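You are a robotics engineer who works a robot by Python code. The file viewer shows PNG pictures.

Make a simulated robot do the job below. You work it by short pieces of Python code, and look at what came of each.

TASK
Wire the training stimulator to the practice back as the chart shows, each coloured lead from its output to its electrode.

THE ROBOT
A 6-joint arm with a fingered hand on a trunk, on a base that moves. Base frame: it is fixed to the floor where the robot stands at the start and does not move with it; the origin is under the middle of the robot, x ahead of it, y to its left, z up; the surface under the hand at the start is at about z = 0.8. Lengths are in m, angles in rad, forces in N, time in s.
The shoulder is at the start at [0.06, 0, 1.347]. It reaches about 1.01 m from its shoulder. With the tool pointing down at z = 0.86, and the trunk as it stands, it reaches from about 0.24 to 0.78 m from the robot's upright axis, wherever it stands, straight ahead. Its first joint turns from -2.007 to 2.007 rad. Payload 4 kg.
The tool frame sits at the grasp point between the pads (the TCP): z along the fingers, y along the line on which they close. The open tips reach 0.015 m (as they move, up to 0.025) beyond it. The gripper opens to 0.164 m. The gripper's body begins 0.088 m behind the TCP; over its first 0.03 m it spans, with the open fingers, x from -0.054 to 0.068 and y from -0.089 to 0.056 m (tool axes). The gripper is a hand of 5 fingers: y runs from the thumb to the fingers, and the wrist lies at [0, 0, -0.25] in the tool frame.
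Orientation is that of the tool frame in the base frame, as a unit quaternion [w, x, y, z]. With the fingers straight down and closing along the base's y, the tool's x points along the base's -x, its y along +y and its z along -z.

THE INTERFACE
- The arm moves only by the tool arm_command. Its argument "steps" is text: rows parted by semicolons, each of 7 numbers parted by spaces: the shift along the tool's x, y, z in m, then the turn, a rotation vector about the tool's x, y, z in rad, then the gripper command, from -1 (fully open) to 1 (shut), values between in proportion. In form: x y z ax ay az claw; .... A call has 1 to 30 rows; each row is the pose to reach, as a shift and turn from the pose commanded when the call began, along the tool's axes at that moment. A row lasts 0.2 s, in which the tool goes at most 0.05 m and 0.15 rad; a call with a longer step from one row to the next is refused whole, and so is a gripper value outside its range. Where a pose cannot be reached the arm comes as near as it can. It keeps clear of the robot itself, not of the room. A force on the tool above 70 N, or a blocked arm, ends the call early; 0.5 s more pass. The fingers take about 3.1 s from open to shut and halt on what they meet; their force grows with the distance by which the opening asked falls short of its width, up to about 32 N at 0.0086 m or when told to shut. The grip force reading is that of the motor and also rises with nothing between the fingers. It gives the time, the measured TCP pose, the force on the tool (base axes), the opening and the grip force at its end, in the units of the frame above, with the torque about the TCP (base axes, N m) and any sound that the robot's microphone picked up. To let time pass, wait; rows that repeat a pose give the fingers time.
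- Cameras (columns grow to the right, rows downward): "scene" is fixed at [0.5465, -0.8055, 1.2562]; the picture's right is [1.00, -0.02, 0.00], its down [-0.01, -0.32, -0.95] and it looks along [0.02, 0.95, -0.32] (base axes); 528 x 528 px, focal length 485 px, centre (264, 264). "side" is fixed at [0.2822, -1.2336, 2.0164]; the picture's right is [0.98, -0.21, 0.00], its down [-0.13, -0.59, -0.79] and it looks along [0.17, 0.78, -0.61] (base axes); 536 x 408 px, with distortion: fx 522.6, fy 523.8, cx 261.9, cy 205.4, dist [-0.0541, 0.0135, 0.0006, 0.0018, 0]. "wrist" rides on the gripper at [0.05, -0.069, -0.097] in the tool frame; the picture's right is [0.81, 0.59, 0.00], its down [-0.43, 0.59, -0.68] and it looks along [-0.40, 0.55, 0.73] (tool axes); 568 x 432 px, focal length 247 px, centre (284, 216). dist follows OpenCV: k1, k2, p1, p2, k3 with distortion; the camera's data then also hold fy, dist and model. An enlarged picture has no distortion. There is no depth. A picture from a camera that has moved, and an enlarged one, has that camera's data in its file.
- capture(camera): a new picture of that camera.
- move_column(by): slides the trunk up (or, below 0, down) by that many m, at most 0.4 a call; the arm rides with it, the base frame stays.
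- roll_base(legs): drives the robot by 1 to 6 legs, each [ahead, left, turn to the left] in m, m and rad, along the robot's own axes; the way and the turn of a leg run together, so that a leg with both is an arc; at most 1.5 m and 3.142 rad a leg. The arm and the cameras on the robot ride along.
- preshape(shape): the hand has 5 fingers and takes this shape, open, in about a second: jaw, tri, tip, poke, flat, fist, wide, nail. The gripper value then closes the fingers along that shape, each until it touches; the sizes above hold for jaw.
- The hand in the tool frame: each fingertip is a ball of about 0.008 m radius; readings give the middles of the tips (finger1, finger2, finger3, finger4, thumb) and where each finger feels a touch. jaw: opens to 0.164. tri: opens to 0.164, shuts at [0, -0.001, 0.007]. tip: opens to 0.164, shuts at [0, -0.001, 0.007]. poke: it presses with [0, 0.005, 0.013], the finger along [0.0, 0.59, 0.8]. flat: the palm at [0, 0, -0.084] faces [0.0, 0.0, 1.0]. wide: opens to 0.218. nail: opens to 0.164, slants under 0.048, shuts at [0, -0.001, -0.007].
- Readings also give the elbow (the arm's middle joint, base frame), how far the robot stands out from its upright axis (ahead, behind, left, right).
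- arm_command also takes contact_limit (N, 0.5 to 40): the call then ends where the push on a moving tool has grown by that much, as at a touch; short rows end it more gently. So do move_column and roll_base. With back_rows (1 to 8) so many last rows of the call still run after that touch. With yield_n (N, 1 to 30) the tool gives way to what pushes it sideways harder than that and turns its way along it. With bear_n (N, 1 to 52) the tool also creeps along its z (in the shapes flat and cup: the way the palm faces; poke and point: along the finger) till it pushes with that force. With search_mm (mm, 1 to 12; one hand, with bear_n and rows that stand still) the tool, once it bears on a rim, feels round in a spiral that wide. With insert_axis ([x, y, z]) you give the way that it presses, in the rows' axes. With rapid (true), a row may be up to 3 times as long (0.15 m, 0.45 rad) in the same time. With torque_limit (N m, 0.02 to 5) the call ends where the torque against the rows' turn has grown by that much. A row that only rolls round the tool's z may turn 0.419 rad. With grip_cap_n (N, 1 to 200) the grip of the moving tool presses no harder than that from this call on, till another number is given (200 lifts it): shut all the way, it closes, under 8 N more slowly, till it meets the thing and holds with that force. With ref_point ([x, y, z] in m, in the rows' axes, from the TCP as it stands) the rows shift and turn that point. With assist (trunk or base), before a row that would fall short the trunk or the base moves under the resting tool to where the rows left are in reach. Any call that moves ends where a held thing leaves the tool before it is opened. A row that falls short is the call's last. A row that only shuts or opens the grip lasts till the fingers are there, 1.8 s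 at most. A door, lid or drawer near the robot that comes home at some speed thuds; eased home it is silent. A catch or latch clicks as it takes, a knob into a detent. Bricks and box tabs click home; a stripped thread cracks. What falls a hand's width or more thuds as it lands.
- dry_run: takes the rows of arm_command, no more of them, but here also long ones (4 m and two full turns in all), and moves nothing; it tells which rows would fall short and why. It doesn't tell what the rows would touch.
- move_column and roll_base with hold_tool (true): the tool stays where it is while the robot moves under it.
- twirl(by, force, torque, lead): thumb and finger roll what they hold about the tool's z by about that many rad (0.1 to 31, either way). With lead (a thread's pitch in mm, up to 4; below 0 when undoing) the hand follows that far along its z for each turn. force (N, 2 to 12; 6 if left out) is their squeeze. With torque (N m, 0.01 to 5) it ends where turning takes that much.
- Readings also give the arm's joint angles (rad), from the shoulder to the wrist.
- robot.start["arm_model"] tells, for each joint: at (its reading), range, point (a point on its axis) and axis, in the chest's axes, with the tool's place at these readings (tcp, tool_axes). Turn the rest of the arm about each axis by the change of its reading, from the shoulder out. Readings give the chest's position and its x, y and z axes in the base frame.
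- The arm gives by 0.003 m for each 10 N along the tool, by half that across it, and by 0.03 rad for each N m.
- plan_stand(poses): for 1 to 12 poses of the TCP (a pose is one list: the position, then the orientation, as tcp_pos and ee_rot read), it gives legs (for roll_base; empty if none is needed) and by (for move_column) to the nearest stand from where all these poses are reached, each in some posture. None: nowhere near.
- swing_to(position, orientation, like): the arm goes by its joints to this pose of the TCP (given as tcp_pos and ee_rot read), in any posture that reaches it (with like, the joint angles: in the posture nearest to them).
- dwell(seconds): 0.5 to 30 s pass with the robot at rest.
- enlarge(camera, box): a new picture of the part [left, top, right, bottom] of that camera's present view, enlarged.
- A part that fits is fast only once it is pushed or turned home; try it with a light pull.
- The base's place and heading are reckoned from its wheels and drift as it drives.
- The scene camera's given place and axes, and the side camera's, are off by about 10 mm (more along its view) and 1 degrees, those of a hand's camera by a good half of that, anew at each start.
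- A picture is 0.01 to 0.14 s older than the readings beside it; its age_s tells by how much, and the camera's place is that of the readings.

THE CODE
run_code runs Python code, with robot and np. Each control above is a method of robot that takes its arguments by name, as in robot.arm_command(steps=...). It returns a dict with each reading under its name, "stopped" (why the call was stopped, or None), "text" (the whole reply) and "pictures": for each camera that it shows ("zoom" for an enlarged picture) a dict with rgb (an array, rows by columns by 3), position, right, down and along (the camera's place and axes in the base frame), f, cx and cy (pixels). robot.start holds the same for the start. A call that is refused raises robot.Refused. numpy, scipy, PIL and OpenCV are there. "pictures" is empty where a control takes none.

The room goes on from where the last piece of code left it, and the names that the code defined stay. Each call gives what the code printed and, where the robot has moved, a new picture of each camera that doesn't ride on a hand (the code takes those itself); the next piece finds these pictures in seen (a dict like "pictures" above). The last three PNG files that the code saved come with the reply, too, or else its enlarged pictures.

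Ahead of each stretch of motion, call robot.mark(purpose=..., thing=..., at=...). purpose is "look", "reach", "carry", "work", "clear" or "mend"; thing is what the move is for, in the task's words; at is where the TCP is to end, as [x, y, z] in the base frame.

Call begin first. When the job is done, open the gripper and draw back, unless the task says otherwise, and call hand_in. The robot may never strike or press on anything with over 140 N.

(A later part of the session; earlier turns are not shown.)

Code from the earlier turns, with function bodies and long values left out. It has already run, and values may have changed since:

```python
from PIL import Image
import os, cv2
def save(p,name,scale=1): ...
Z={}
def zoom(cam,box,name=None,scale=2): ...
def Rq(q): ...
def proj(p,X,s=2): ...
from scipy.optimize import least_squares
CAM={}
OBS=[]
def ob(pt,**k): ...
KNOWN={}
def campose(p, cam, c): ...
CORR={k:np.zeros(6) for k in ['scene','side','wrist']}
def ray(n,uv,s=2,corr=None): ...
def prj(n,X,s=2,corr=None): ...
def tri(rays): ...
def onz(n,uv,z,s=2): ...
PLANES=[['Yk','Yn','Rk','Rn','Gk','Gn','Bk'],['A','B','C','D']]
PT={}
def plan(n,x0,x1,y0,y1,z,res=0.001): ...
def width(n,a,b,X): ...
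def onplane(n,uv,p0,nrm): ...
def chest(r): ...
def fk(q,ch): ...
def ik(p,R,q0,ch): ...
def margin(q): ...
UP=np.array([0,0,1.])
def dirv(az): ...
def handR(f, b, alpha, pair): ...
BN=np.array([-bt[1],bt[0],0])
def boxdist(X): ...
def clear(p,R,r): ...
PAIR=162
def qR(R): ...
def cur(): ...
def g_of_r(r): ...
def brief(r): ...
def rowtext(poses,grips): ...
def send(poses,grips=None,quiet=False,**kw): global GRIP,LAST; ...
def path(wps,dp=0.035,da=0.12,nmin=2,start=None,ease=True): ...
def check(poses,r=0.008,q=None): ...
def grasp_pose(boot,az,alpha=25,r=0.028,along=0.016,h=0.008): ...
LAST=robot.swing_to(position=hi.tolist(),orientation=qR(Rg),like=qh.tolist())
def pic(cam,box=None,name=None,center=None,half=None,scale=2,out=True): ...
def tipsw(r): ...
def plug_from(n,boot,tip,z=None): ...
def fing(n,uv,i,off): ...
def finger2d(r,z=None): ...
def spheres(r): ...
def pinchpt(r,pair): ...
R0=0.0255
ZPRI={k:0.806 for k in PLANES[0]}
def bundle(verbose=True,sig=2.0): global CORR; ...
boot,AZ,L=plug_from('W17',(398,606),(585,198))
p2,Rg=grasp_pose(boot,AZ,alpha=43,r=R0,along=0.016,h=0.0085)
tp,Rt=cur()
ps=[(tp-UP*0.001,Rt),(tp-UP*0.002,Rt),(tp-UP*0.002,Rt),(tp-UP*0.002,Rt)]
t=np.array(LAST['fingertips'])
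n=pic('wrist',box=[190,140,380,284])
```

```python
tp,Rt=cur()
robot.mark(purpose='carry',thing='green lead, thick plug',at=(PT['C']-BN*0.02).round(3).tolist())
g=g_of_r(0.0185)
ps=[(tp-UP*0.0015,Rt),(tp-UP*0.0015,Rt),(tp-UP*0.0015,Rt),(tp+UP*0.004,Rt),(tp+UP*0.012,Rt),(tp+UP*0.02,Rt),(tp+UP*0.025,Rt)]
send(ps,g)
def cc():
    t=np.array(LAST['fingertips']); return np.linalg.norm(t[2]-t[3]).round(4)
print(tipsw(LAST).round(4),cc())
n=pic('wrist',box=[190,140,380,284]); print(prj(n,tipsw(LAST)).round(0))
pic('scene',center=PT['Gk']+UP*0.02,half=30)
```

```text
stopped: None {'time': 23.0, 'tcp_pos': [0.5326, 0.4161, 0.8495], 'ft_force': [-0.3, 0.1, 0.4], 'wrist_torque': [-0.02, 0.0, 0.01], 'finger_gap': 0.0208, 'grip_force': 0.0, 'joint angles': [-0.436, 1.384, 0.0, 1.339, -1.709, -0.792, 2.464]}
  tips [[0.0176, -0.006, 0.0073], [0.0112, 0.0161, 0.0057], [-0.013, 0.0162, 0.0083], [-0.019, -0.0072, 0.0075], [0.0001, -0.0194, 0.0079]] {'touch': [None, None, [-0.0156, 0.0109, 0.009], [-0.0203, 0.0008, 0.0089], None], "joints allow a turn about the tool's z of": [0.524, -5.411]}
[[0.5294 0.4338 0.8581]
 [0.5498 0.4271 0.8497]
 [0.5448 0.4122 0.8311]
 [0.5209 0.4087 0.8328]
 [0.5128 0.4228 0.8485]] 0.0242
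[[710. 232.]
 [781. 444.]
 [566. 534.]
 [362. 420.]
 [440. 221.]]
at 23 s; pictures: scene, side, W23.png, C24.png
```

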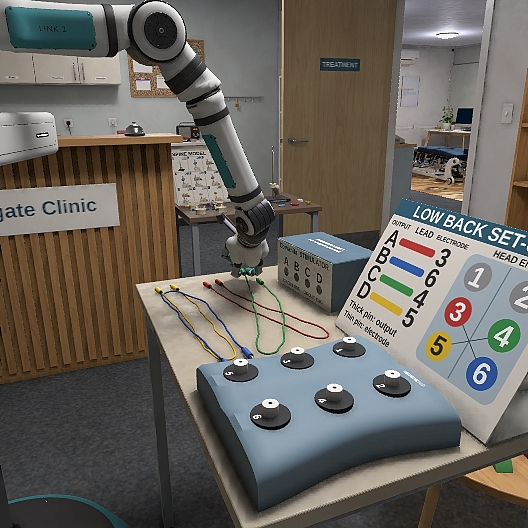

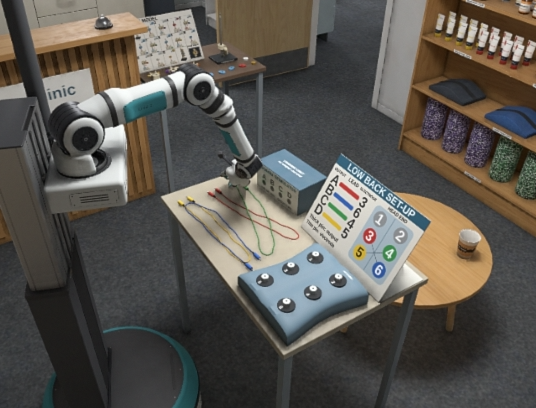

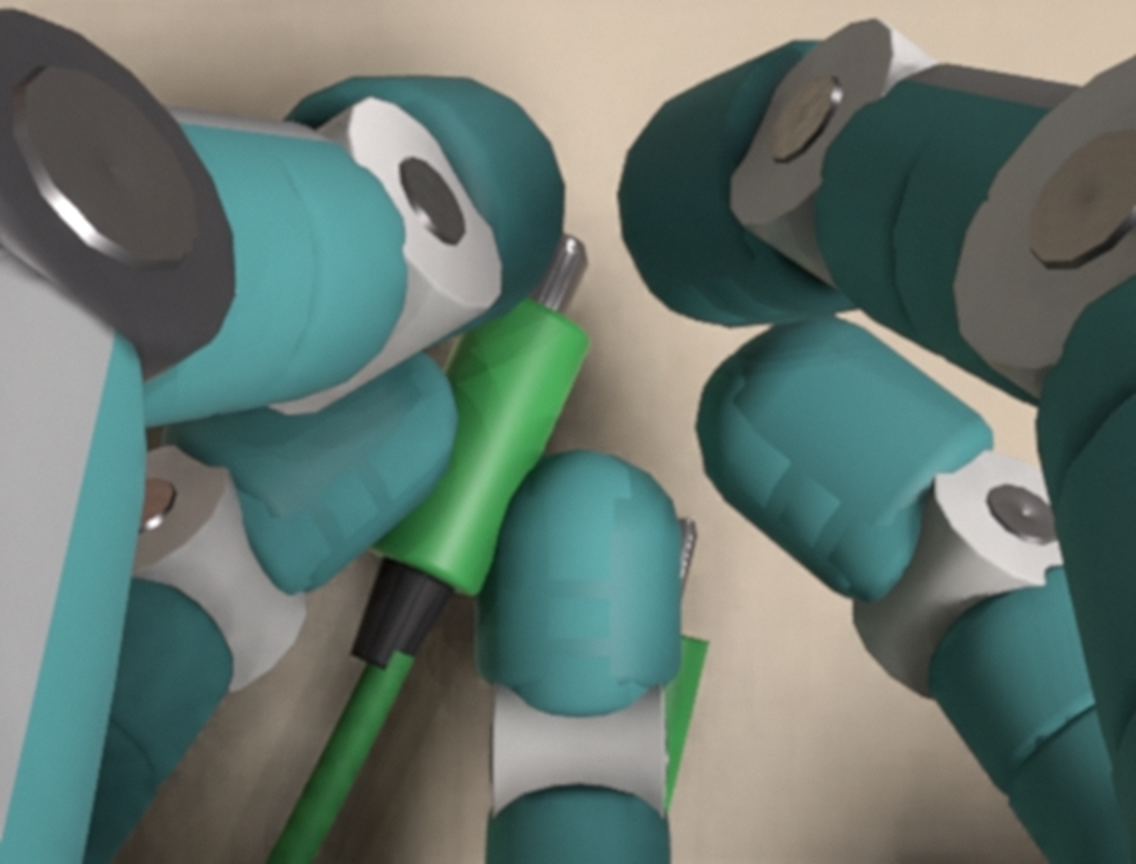

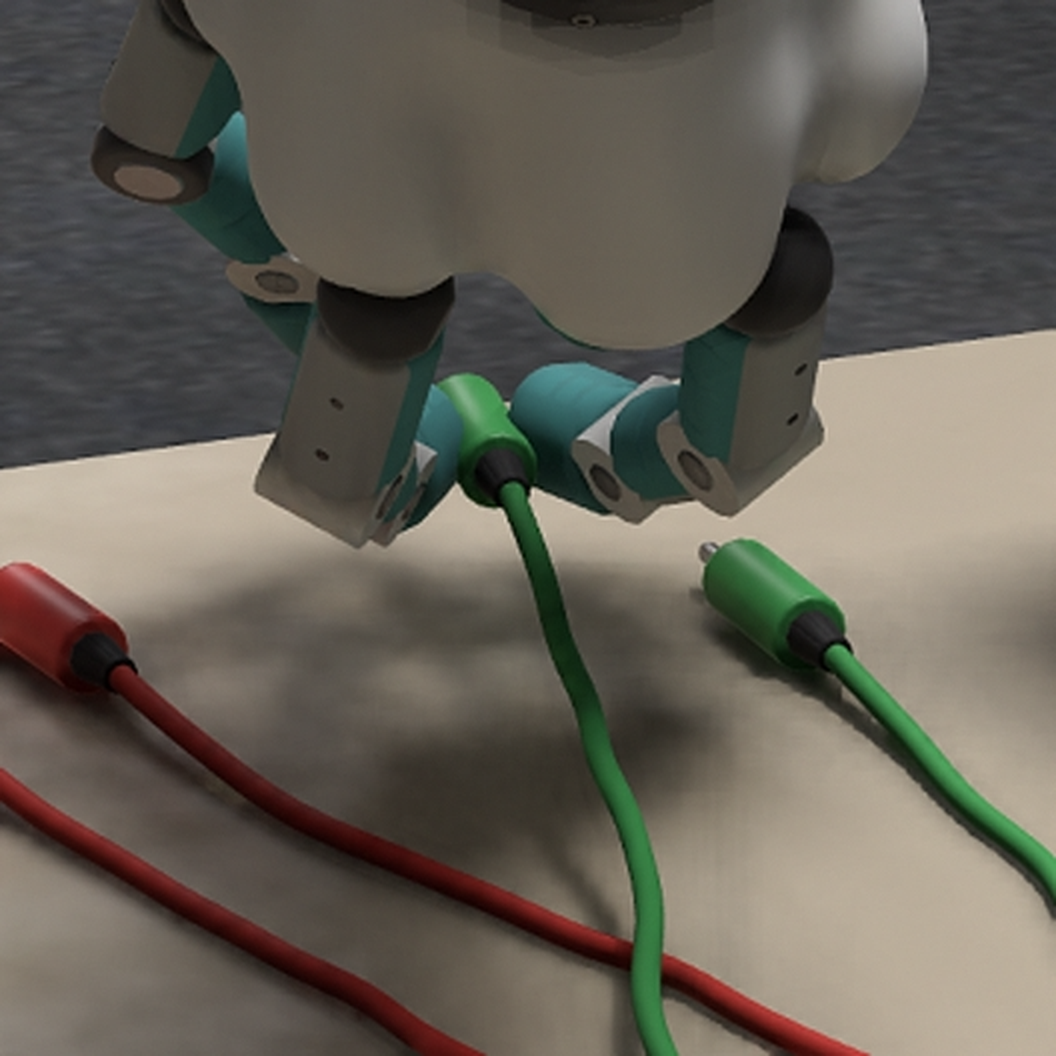

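```python
tp,Rt=cur()
B_=np.array([np.cos(np.radians(PAIR)),np.sin(np.radians(PAIR)),0]); T_=np.cross(B_,[0,0,1.]); Zt=np.array([0,0,1.])
def btz(X,r=None):
    p,R=(np.array(r['tcp_pos']),Rq(r['ee_rot'])) if r else cur(); v=R.T@(X-p); return np.array([v@B_,v@T_,v[2]])
bo=tri([ray('W23',(383,660)),ray('C24',(508,488))]); fr=tri([ray('W23',(541,330)),ray('C24',(463,412))]); re=tri([ray('W23',(428,566)),ray('C24',(495,465))])
for k,X in [('boot',bo),('rear',re),('front',fr)]: print(k,X.round(4),btz(X).round(4))
print(np.linalg.norm(fr-bo)); tw=tipsw(LAST); print('pinch',btz((tw[2]+tw[3])/2).round(4),'top',btz(tw[0]).round(4))
pic('side',center=fr,half=25)
```

```text
boot [0.5369 0.3922 0.8297] [ 0.031   0.0003 -0.0042]
rear [0.5351 0.4018 0.8302] [0.024  0.0001 0.0027]
front [0.5306 0.4269 0.8304] [ 0.0064 -0.0002  0.0211]
0.03526438286667841
pinch [ 0.0166 -0.0007  0.0079] top [-0.0186 -0.0003  0.0073]
at 23 s; pictures: S25.png
```

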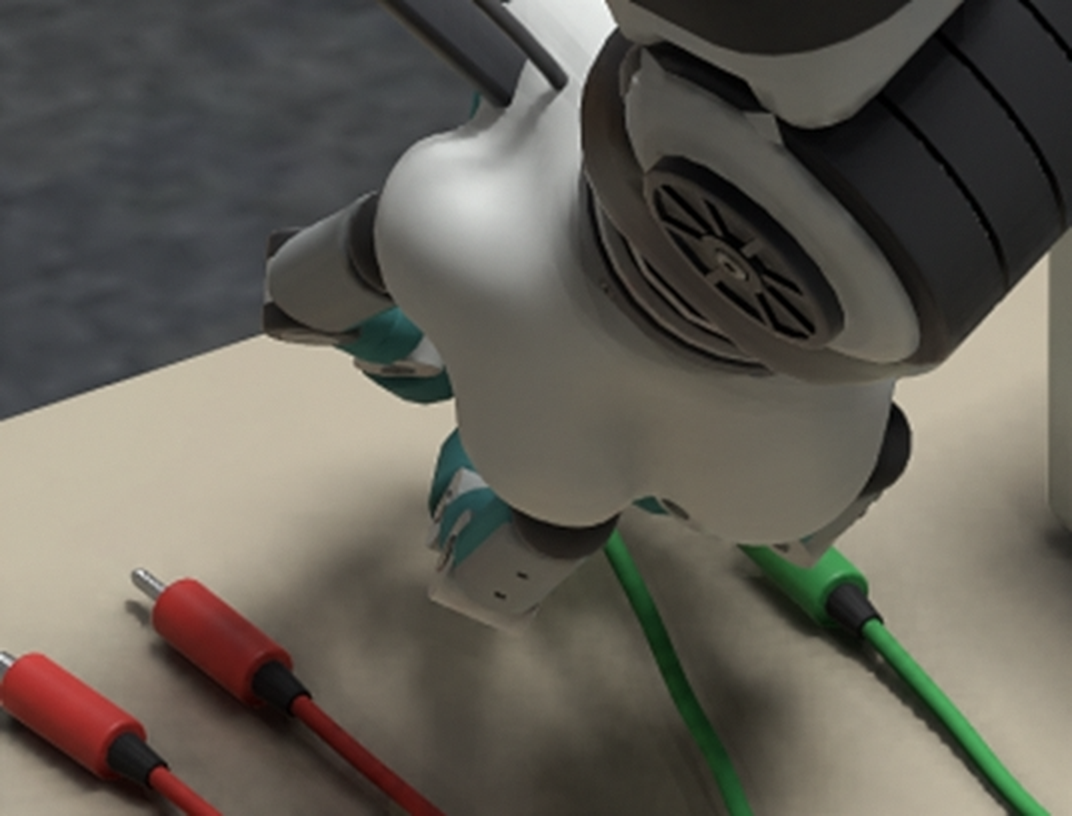

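```python
def tool(v): return v[0]*B_+v[1]*T_+v[2]*Zt
bn=PT['D']-PT['A']; bn[2]=0; bt=bn/np.linalg.norm(bn); BN=np.array([-bt[1],bt[0],0]); print(np.degrees(np.arctan2(BN[1],BN[0])))
def boxdist(X):
    c=(PT['A']+PT['D'])/2; d=X-c; loc=np.stack([d@BN-0.068,d@bt,X[:,2]-0.862],1)
    q=np.abs(loc)-[0.068,0.121,0.062]
    return np.linalg.norm(np.maximum(q,0),axis=1)+np.minimum(q.max(1),0)
TIP=np.array([0.031,0.0,-0.0042])+0.0465*np.array([-0.695,0,0.719])
Ri=handR(BN,-UP,15,PAIR)
def at_tip(X,R): return (X-R@tool(TIP),R)
tgt=at_tip(PT['C']-BN*0.012,Ri)
tp,Rt=cur()
mid=at_tip((tp+tgt[0])/2+UP*0.022-BN*0.012,handR(dirv(62),-UP,30,PAIR))
ps=path([mid,tgt],dp=0.025,da=0.11); q=check(ps,0.0185)
print(clear(*at_tip(PT['C']+BN*0.003,Ri),0.0185))
robot.mark(purpose='carry',thing='green lead, thick plug',at=tgt[0].round(3).tolist())
```

```text
25.47908801445799
rows 13 joint margin 0.13 max step 0.17 err 0.0000 box 0.0229 table 0.0191 [-0.4   1.52  0.    1.6  -0.05 -1.29  1.89]
(np.float64(0.0079), [0.018, -0.006, 0.005], np.float64(0.0191))
at 23 s; pictures: none, as the robot has not moved
```

```python
send(ps); print(cc())
def tipw(): 
    p,R=cur(); return p+R@tool(TIP)
n=pic('wrist',box=[220,130,350,229]); print(n,'tip',prj(n,tipw()).round(0),'C',prj(n,PT['C']).round(0))
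n=pic('scene',center=PT['C']-BN*0.015,half=22); print(n,'tip',prj(n,tipw()).round(0),'C',prj(n,PT['C']).round(0))
n=pic('side',center=PT['C']-BN*0.015,half=22); print(n,'tip',prj(n,tipw()).round(0),'C',prj(n,PT['C']).round(0))
```

```text
stopped: None {'time': 26.6, 'tcp_pos': [0.6517, 0.2601, 0.8585], 'ft_force': [-0.2, -0.2, -0.8], 'wrist_torque': [0.0, 0.02, -0.01], 'finger_gap': 0.0209, 'grip_force': 0.0, 'joint angles': [-0.391, 1.518, 0.0, 1.599, -0.059, -1.29, 1.89]}
  tips [[0.0176, -0.006, 0.0073], [0.0112, 0.0161, 0.0057], [-0.0112, 0.0153, 0.0053], [-0.018, -0.006, 0.0059], [0.0001, -0.0194, 0.0079]] {'touch': [None, None, [-0.014, 0.0098, 0.0084], [-0.0165, 0.0001, 0.0089], None], "joints allow a turn about the tool's z of": [1.047, -4.887]}
0.0224
W26 tip [573. 424.] C [604. 321.]
C27 tip [569. 532.] C [654. 509.]
S28 tip [569. 404.] C [620. 378.]
at 27 s; pictures: scene, side, W26.png, C27.png, S28.png
```

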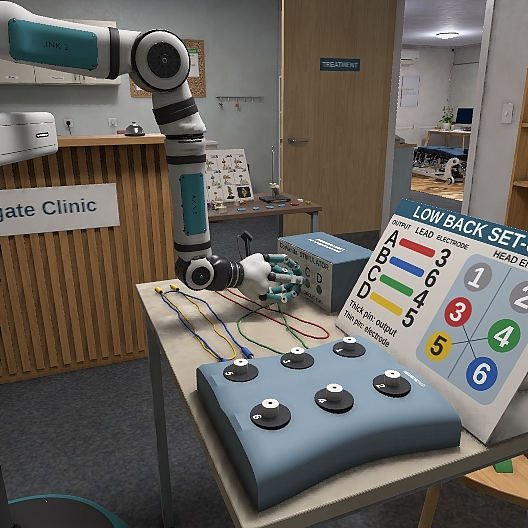

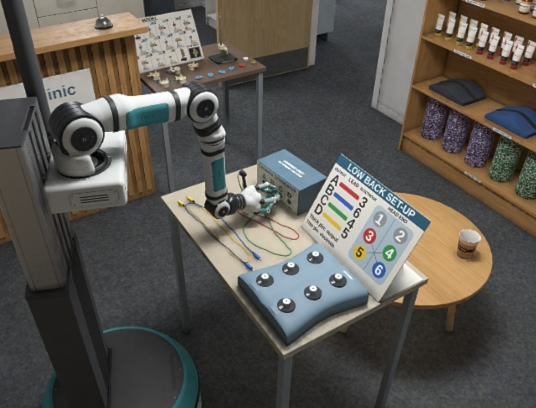

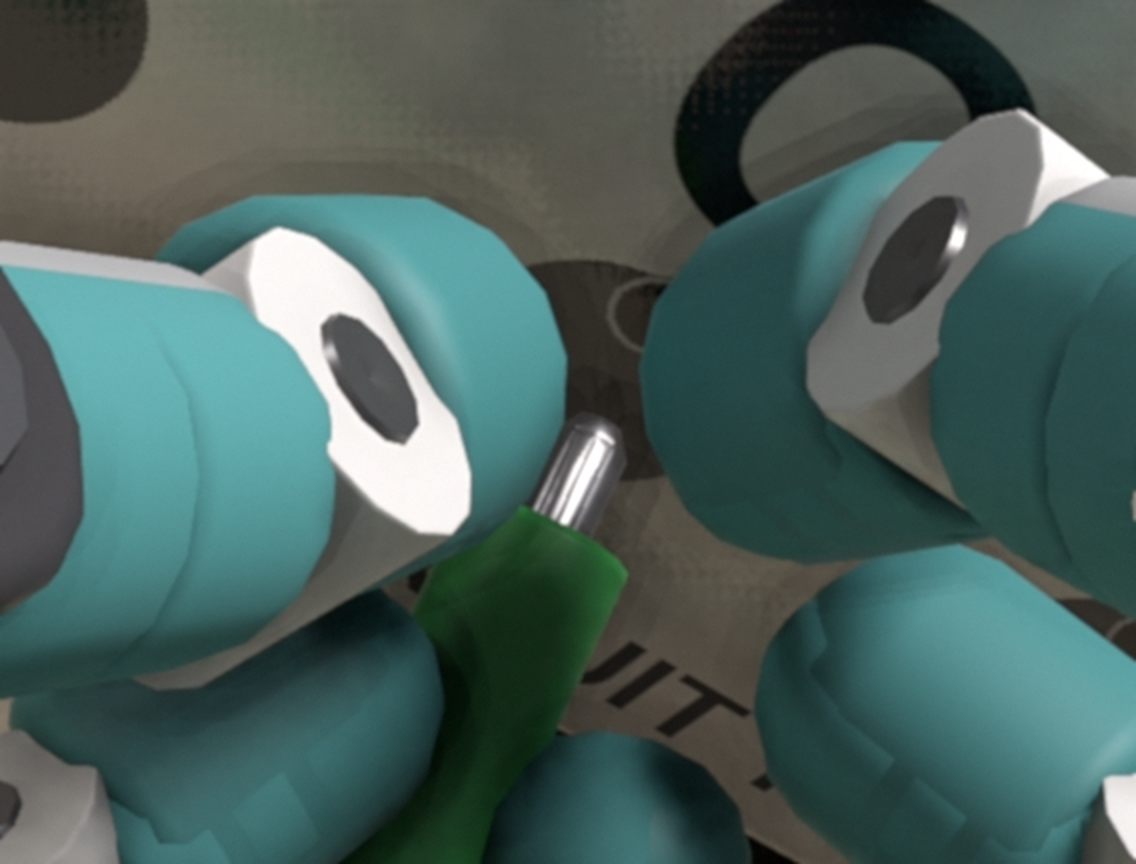

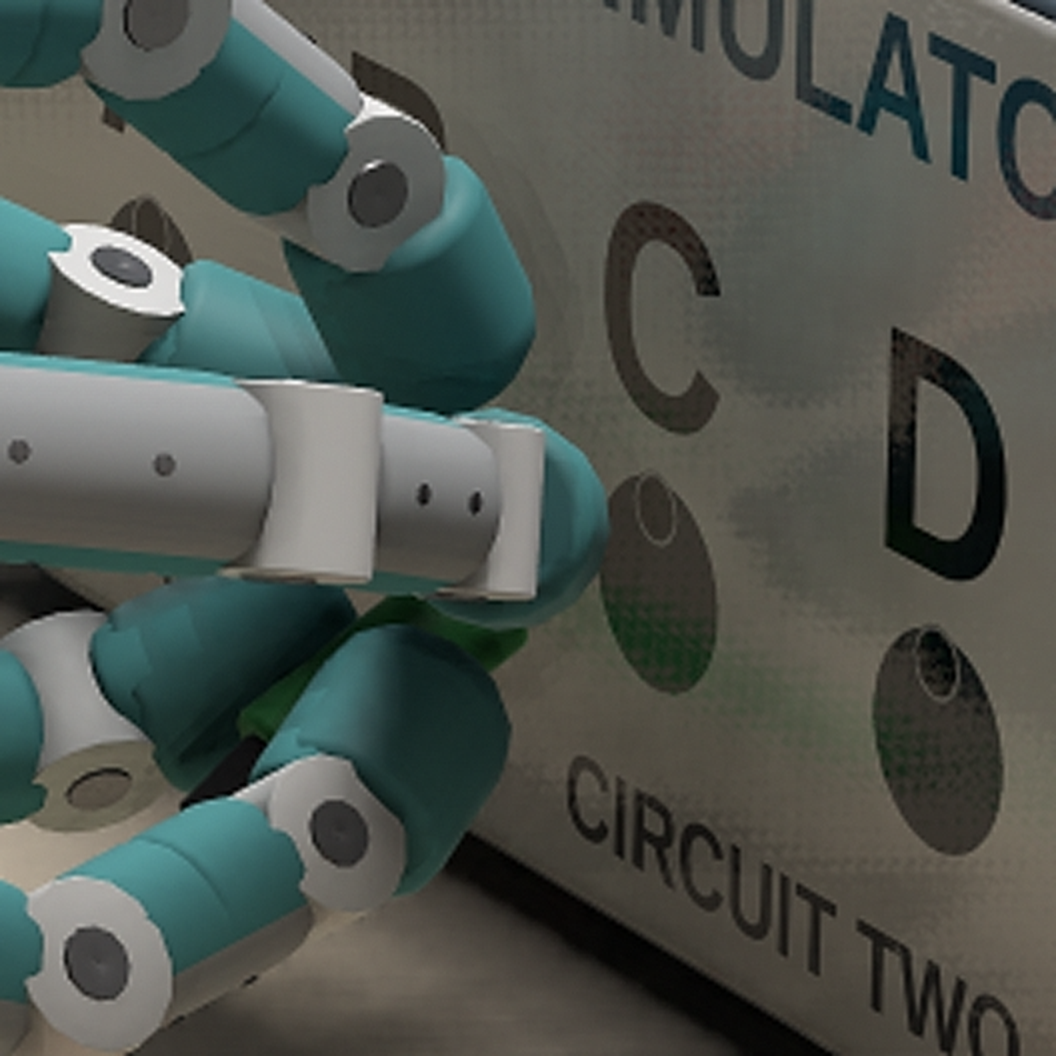

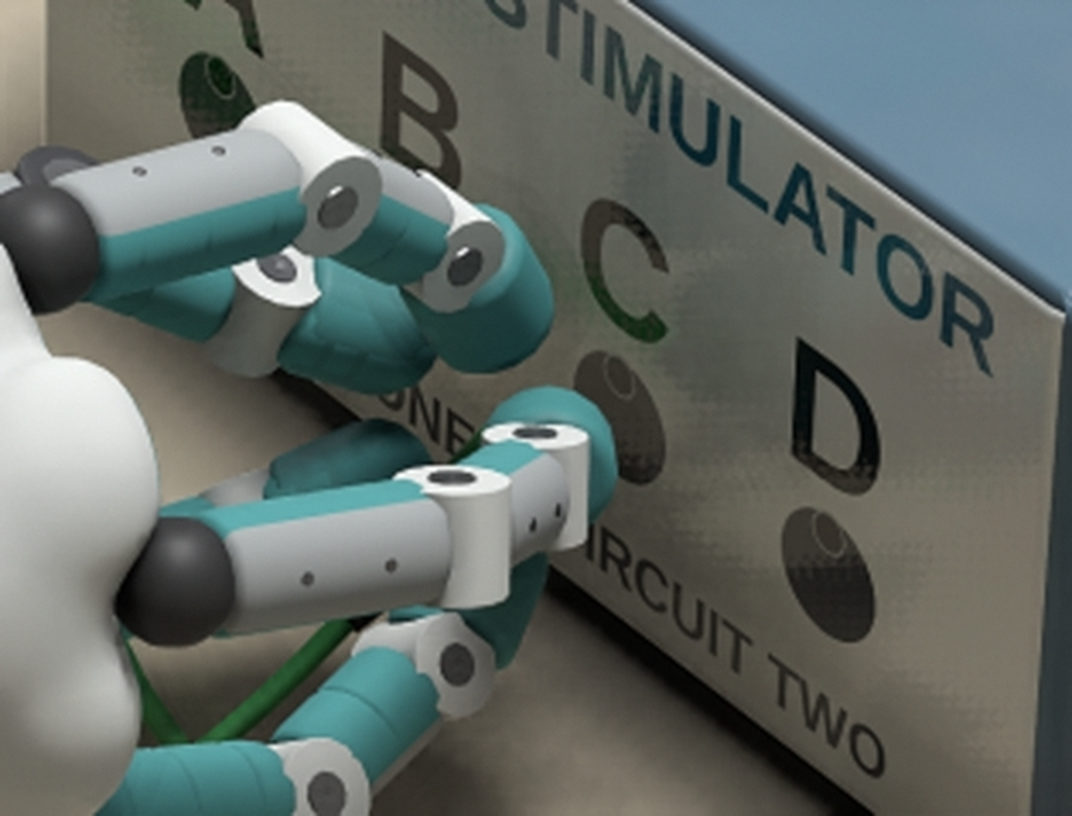

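```python
n=pic('wrist',box=[150,90,440,311],name='W29'); print([ (k,prj(n,PT[k]).round(0)) for k in 'ABCD'])
n=pic('wrist',box=[260,145,320,191],name='W30')
n=pic('scene',center=PT['C']-BN*0.035-UP*0.015,half=15,name='C31')
```

```text
[('A', array([-143., -141.])), ('B', array([253., 112.])), ('C', array([545., 300.])), ('D', array([773., 447.]))]
at 27 s; pictures: W29.png, W30.png, C31.png
```

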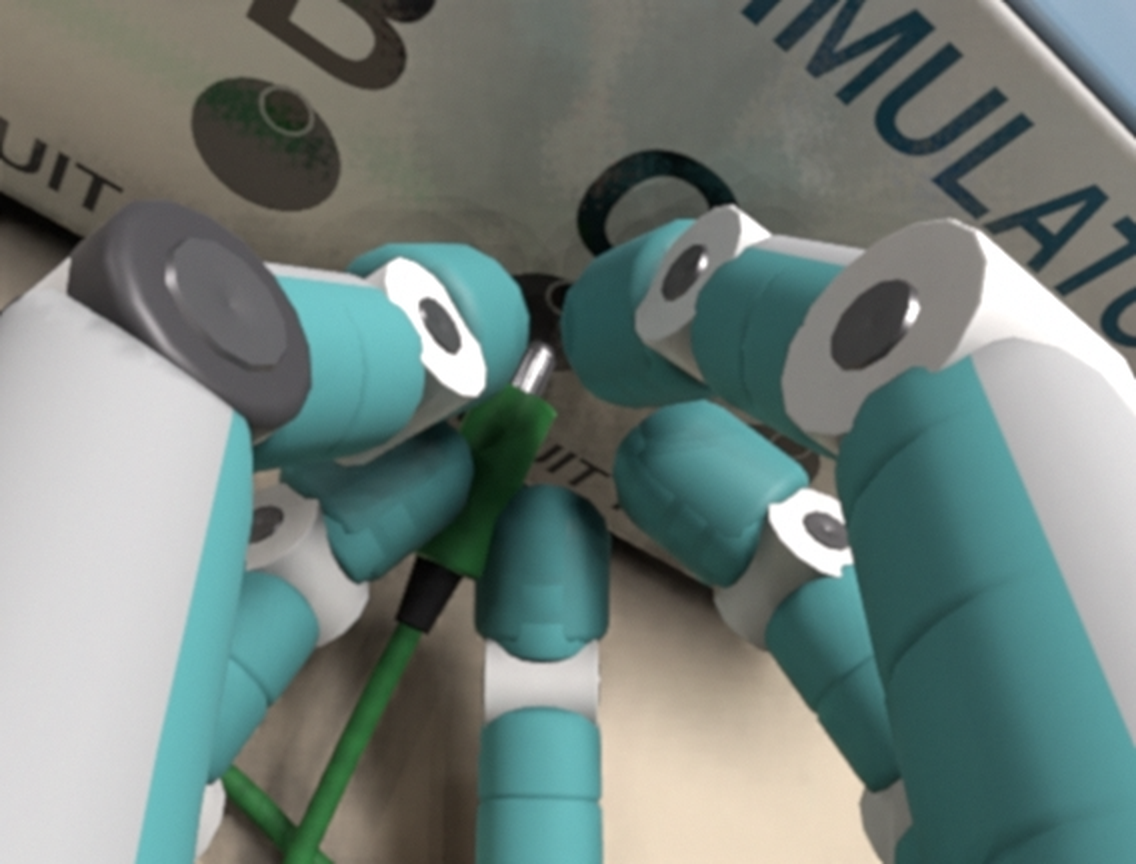

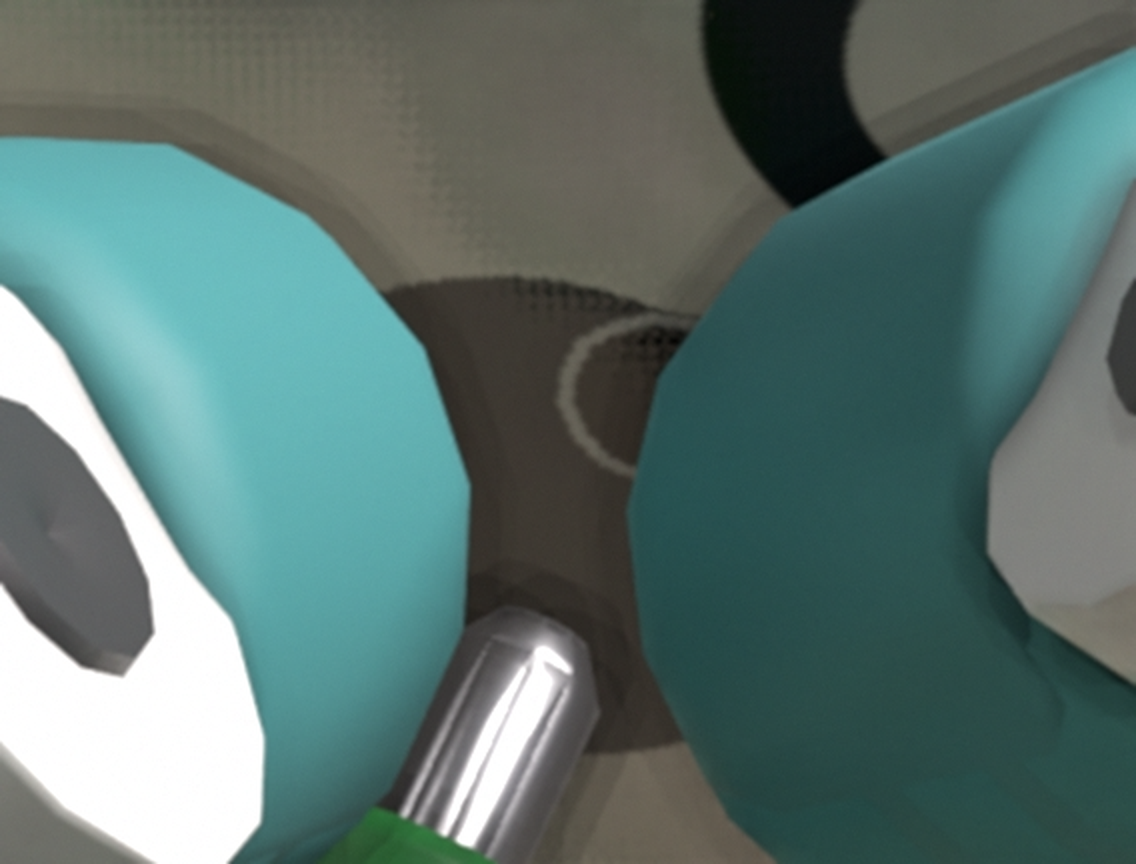

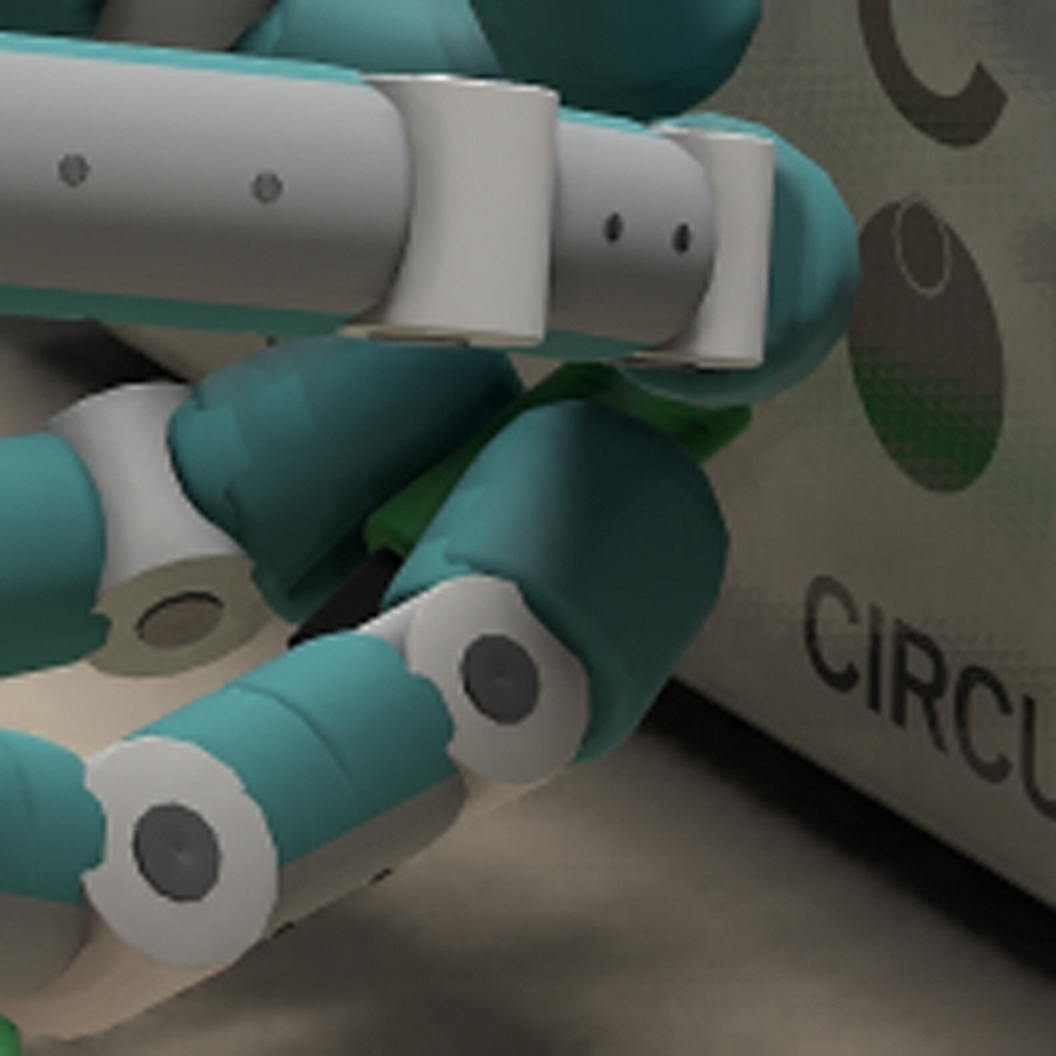

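```python
ob('B',W29=(286,110)); ob('C',W30=(660,398),C31=(922,246),S28=(620,376)); ob('D',C27=(937,664),S28=(827,533)); ob('B',S28=(218,76))
bundle(['A','B','C','D','Gk'])
print([np.linalg.norm(PT[a]-PT[b]).round(4) for a,b in ['AB','BC','CD']])
def plugpts(boot,d,thick=True):
    u=np.cross(d,UP if abs(d[2])<.9 else [1,0,0]); u/=np.linalg.norm(u); v=np.cross(d,u); th=np.linspace(0,2*np.pi,25)
    prof=[(0,.0022),(.010,.0036),(.010,.006),(.038,.006)]+([(.038,.0025),(.0453,.0025),(.0465,.0014)] if thick else [(.038,.0015),(.050,.0015),(.051,.0008)])
    return [boot+d*s+r*(np.outer(np.cos(th),u)+np.outer(np.sin(th),v)) for s,r in prof]
def overlay(n,boot,d,thick=True,pts=(),out=None):
    im=cv2.resize(Z[n]['rgb'],None,fx=2,fy=2,interpolation=cv2.INTER_CUBIC); C=[prj(n,c).astype(np.int32) for c in plugpts(boot,d,thick)]
    for a,b in [(0,1),(2,3),(4,5),(5,6)]:
        cv2.polylines(im,[cv2.convexHull(np.vstack([C[a],C[b]]))],True,(255,255,0),1)
    for X in pts: cv2.drawMarker(im,tuple(int(v) for v in prj(n,X)),(255,0,255),cv2.MARKER_CROSS,14,1)
    Image.fromarray(im).save(out or n+'_o.png')
def fitplug(boot,d,pts=(),sil=(),prior=(0.002,0.1)):
    # pts: (pic,uv,s along axis); sil: (pic,uv,radius)
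    u=np.cross(d,UP if abs(d[2])<.9 else [1,0,0]); u/=np.linalg.norm(u); v=np.cross(d,u)
    def un(x):
        dd=d+x[3]*u+x[4]*v; dd/=np.linalg.norm(dd); return boot+d*0.018+x[:3]-dd*0.018,dd
    def f(x):
        b,dd=un(x); r=[]
        for n,uv,s in pts:
            o,e=ray(n,uv); w=b+dd*s-o; r+=list((w-e*(w@e))/0.0003)
        for n,uv,rad in sil:
            o,e=ray(n,uv); m=np.cross(e,dd); m/=np.linalg.norm(m); r.append((abs((b-o)@m)-rad)/0.0002)
        return np.r_[r,x[:3]/prior[0],x[3:]/prior[1]]
    s=least_squares(f,np.zeros(5),x_scale=[.001]*3+[.03]*2); print('res',s.fun.round(1)); return un(s.x)
tp,Rt=cur()
b0=tp+Rt@tool([0.031,0,-0.0042]); d0=Rt@tool([-0.695,0,0.719])
b1,d1=fitplug(b0,d0,pts=[('W30',(548,628),0.0465),('W29',(412,626),0)],sil=[('W26',(622,585),.006),('W26',(560,725),.006),('W29',(422,548),.006),('C31',(372,518),.006),('C31',(555,378),.006),('C31',(745,428),.006),('C31',(705,463),.006)])
print(btz(b1).round(4),btz(b1+d1*0.0465).round(4),np.degrees(np.arcsin(d1[2])),np.degrees(np.arctan2(d1[1],d1[0])))
overlay('W26',b1,d1,pts=[PT['C']]); overlay('C31',b1,d1,pts=[PT['C']])
```

```text
scene [ 0.      0.0096 -0.004   0.0113  0.0159  0.0102]
side [-0.0009  0.0062 -0.01   -0.008   0.0033 -0.0146]
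wrist [-0.0017  0.002  -0.0007  0.0164 -0.0036 -0.0084]
A [0.6442 0.3639 0.8537] [0.7 0.9 0.5] [('c3', [0, 0]), ('s3', [0, -3]), ('W9', [-2, 2])]
B [0.6653 0.3198 0.8543] [0.7 0.9 0.7] [('c3', [-3, -2]), ('s3', [-2, -4]), ('W29', [-6, -2]), ('S28', [195, 143])]
C [0.6873 0.2739 0.854 ] [0.6 0.5 0.5] [('c3', [0, 0]), ('s3', [1, -2]), ('W30', [-2, 5]), ('C31', [0, 0]), ('S28', [-1, 0])]
D [0.7089 0.2291 0.8539] [0.7 1.1 0.7] [('c3', [0, 0]), ('s3', [0, -2]), ('C27', [0, 0]), ('S28', [1, 1])]
Gk [0.54   0.3827 0.8065] [0.5 0.6 0.4] [('s1', [-1, 0]), ('c2', [0, 0]), ('w1', [-1, -6]), ('s3', [0, 2]), ('W4', [-1, 4]), ('W8', [5, -1]), ('W11', [-1, -2]), ('W13', [4, -4])]
[np.float64(0.0489), np.float64(0.0509), np.float64(0.0497)]
res [-0.9  0.1 -1.1  2.5 -4.3  2.3 -0.9 -2.1 -6.2  0.7 -1.  -0.6  0.2 -0.1
 -1.4  0.1 -0.3  0.2]
[ 0.0308  0.0031 -0.0058] [-0.0007  0.0015  0.0283] 27.851256744402125 27.809028675238956
at 27 s; pictures: W26_o.png, C31_o.png
```

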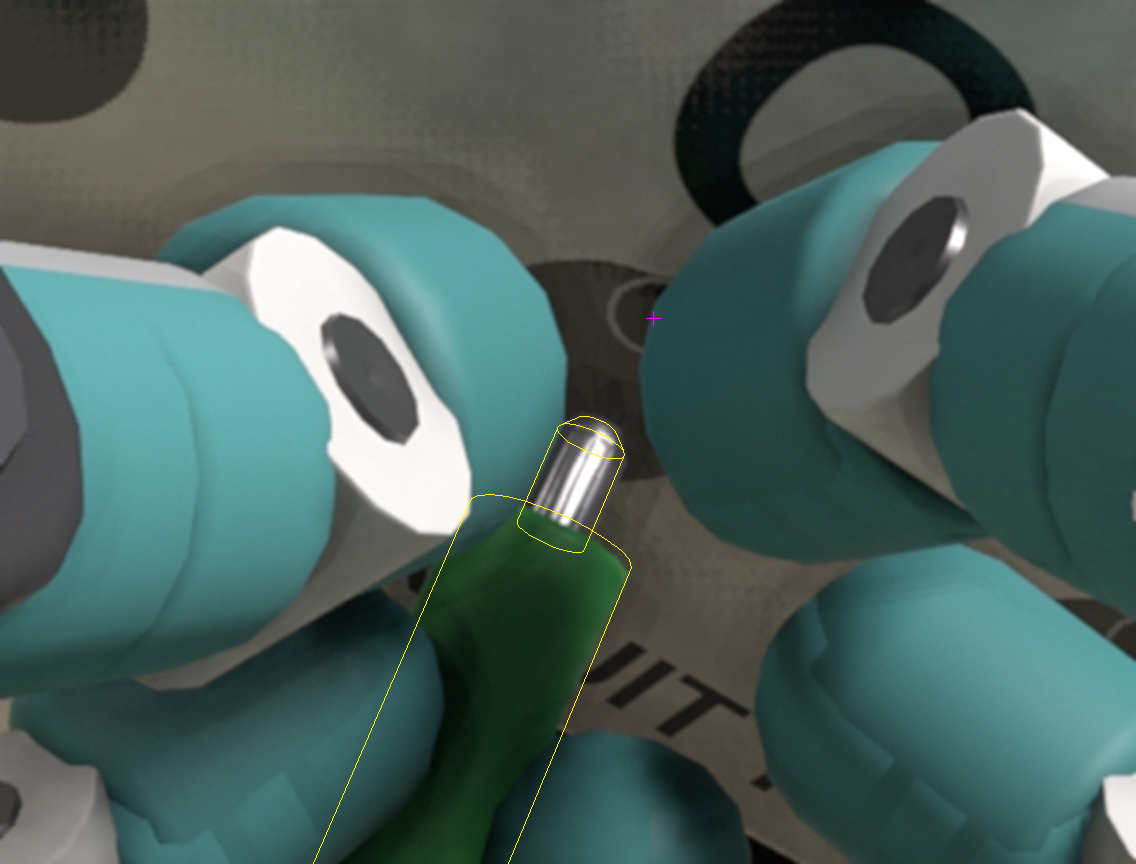

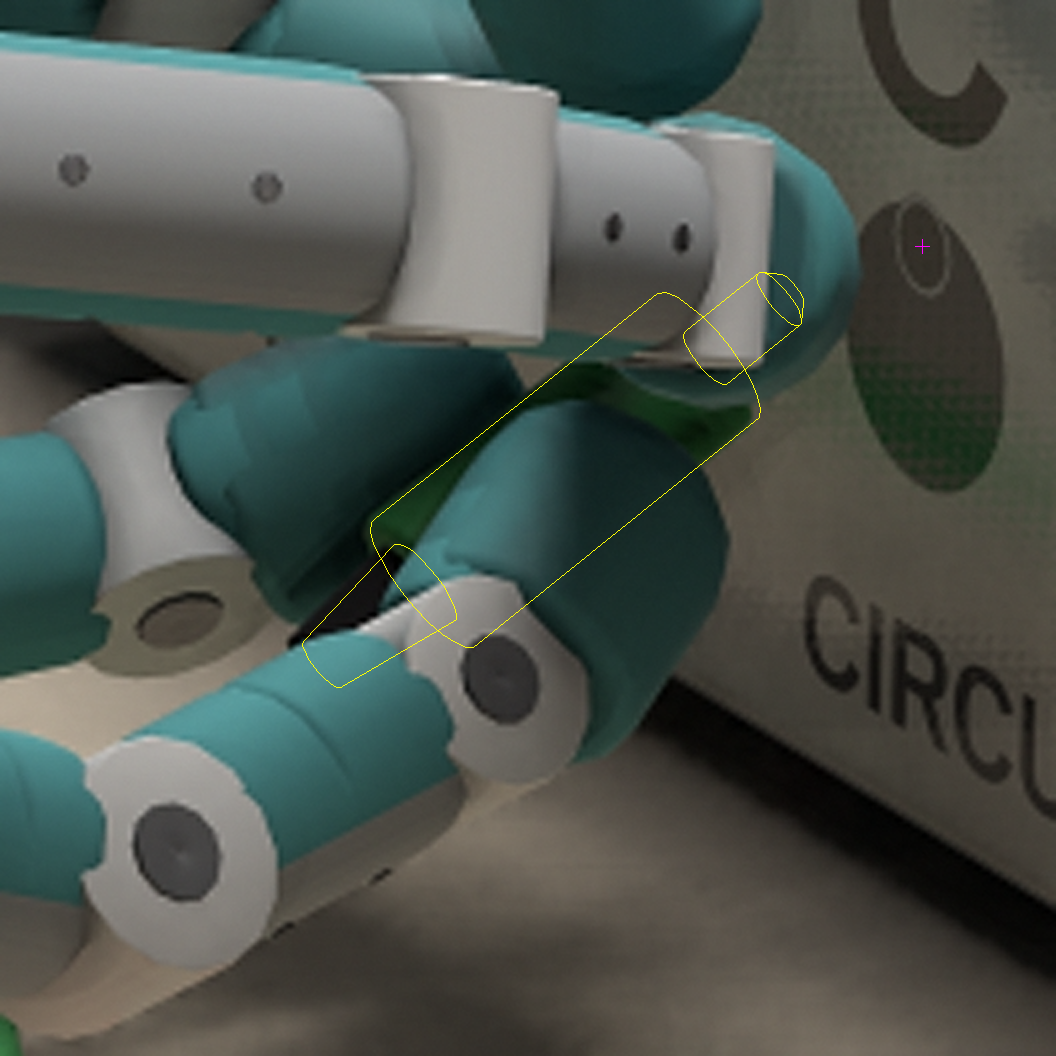

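```python
OBS[:]=[o for o in OBS if not (o[0]=='B' and o[1]=='S28')]; ob('A',S28=(218,76))
bundle(['A','B','C','D'])
bn=PT['D']-PT['A']; bn[2]=0; bt=bn/np.linalg.norm(bn); BN=np.array([-bt[1],bt[0],0]); print(np.degrees(np.arctan2(BN[1],BN[0])))
b1,d1=fitplug(b1,d1,pts=[('W30',(548,628),0.0465)],sil=[('W26',(622,585),.006),('W26',(560,725),.006),('W29',(422,548),.006),('W29',(398,615),.0023),('C31',(372,518),.006),('C31',(555,378),.006),('C31',(745,428),.006),('C31',(705,463),.006)])
TIP=btz(b1+d1*0.0465); DIR=btz(b1+d1)-btz(b1); print(TIP.round(4),DIR.round(3))
def rel(X,S): d=X-S; return np.array([d@BN,d@bt,d[2]])
print('tip rel C (in,right,up)',rel(tipw(),PT['C']).round(4))
tp,Rt=cur()
tgt=at_tip(PT['C']-BN*0.003+UP*0.0005,Rt)
robot.mark(purpose='work',thing='green lead, thick plug into output C',at=(tgt[0]+BN*0.011+UP*0.012).round(3).tolist())
send(path([tgt],dp=0.004,nmin=3),contact_limit=3)
print('tip rel C',rel(tipw(),PT['C']).round(4),cc())
n=pic('wrist',box=[260,145,320,191]); overlay(n,tipw()-Rq(LAST['ee_rot'])@tool(DIR)*0.0465,Rq(LAST['ee_rot'])@tool(DIR),pts=[PT['C']],out=n+'.png')
n=pic('scene',center=PT['C']-BN*0.02-UP*0.005,half=15)
```

```text
scene [ 0.0003  0.0097 -0.0026  0.0116  0.0158  0.0094]
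side [-0.0001  0.0088 -0.0075 -0.0063  0.0029 -0.0155]
wrist [-0.001   0.0014  0.0008  0.0154 -0.005  -0.0093]
A [0.6441 0.3651 0.8537] [0.6 0.8 0.5] [('c3', [-2, 0]), ('s3', [-1, -3]), ('W9', [0, 2]), ('S28', [1, 0])]
B [0.6659 0.3184 0.8544] [0.6 0.7 0.6] [('c3', [0, 1]), ('s3', [1, -1]), ('W29', [-2, 2])]
C [0.6874 0.2739 0.8545] [0.6 0.5 0.5] [('c3', [0, 0]), ('s3', [1, -1]), ('W30', [-7, -1]), ('C31', [0, 0]), ('S28', [0, 2])]
D [0.7091 0.23   0.854 ] [0.7 1.1 0.6] [('c3', [0, 0]), ('s3', [0, -2]), ('C27', [-1, 0]), ('S28', [1, 1])]
25.703987324802835
res [-0.   0.1 -0.1 -1.4 -1.6 -8.7  5.7  0.4 -1.  -0.9  0.   0.2  0.1  0.3
  0.1 -0.1]
[-0.0015  0.0019  0.0284] [-0.684 -0.02   0.729]
tip rel C (in,right,up) [-0.0102 -0.0012 -0.0018]
stopped: None {'time': 27.7, 'tcp_pos': [0.6607, 0.2628, 0.8603], 'ft_force': [-0.9, 0.3, -0.2], 'wrist_torque': [0.01, 0.0, 0.01], 'finger_gap': 0.0207, 'grip_force': 0.1, 'joint angles': [-0.391, 1.513, 0.0, 1.583, -0.059, -1.269, 1.89]}
  tips [[0.0176, -0.006, 0.0073], [0.0112, 0.0161, 0.0057], [-0.0107, 0.0148, 0.006], [-0.0179, -0.0066, 0.0072], [0.0001, -0.0194, 0.0079]] {'touch': [None, None, [-0.0137, 0.01, 0.0084], [-0.0174, 0.0001, 0.0076], None], "joints allow a turn about the tool's z of": [1.047, -4.887]}
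tip rel C [-0.001   0.0003 -0.    ] 0.0226
at 28 s; pictures: scene, side, W32.png, C33.png
```

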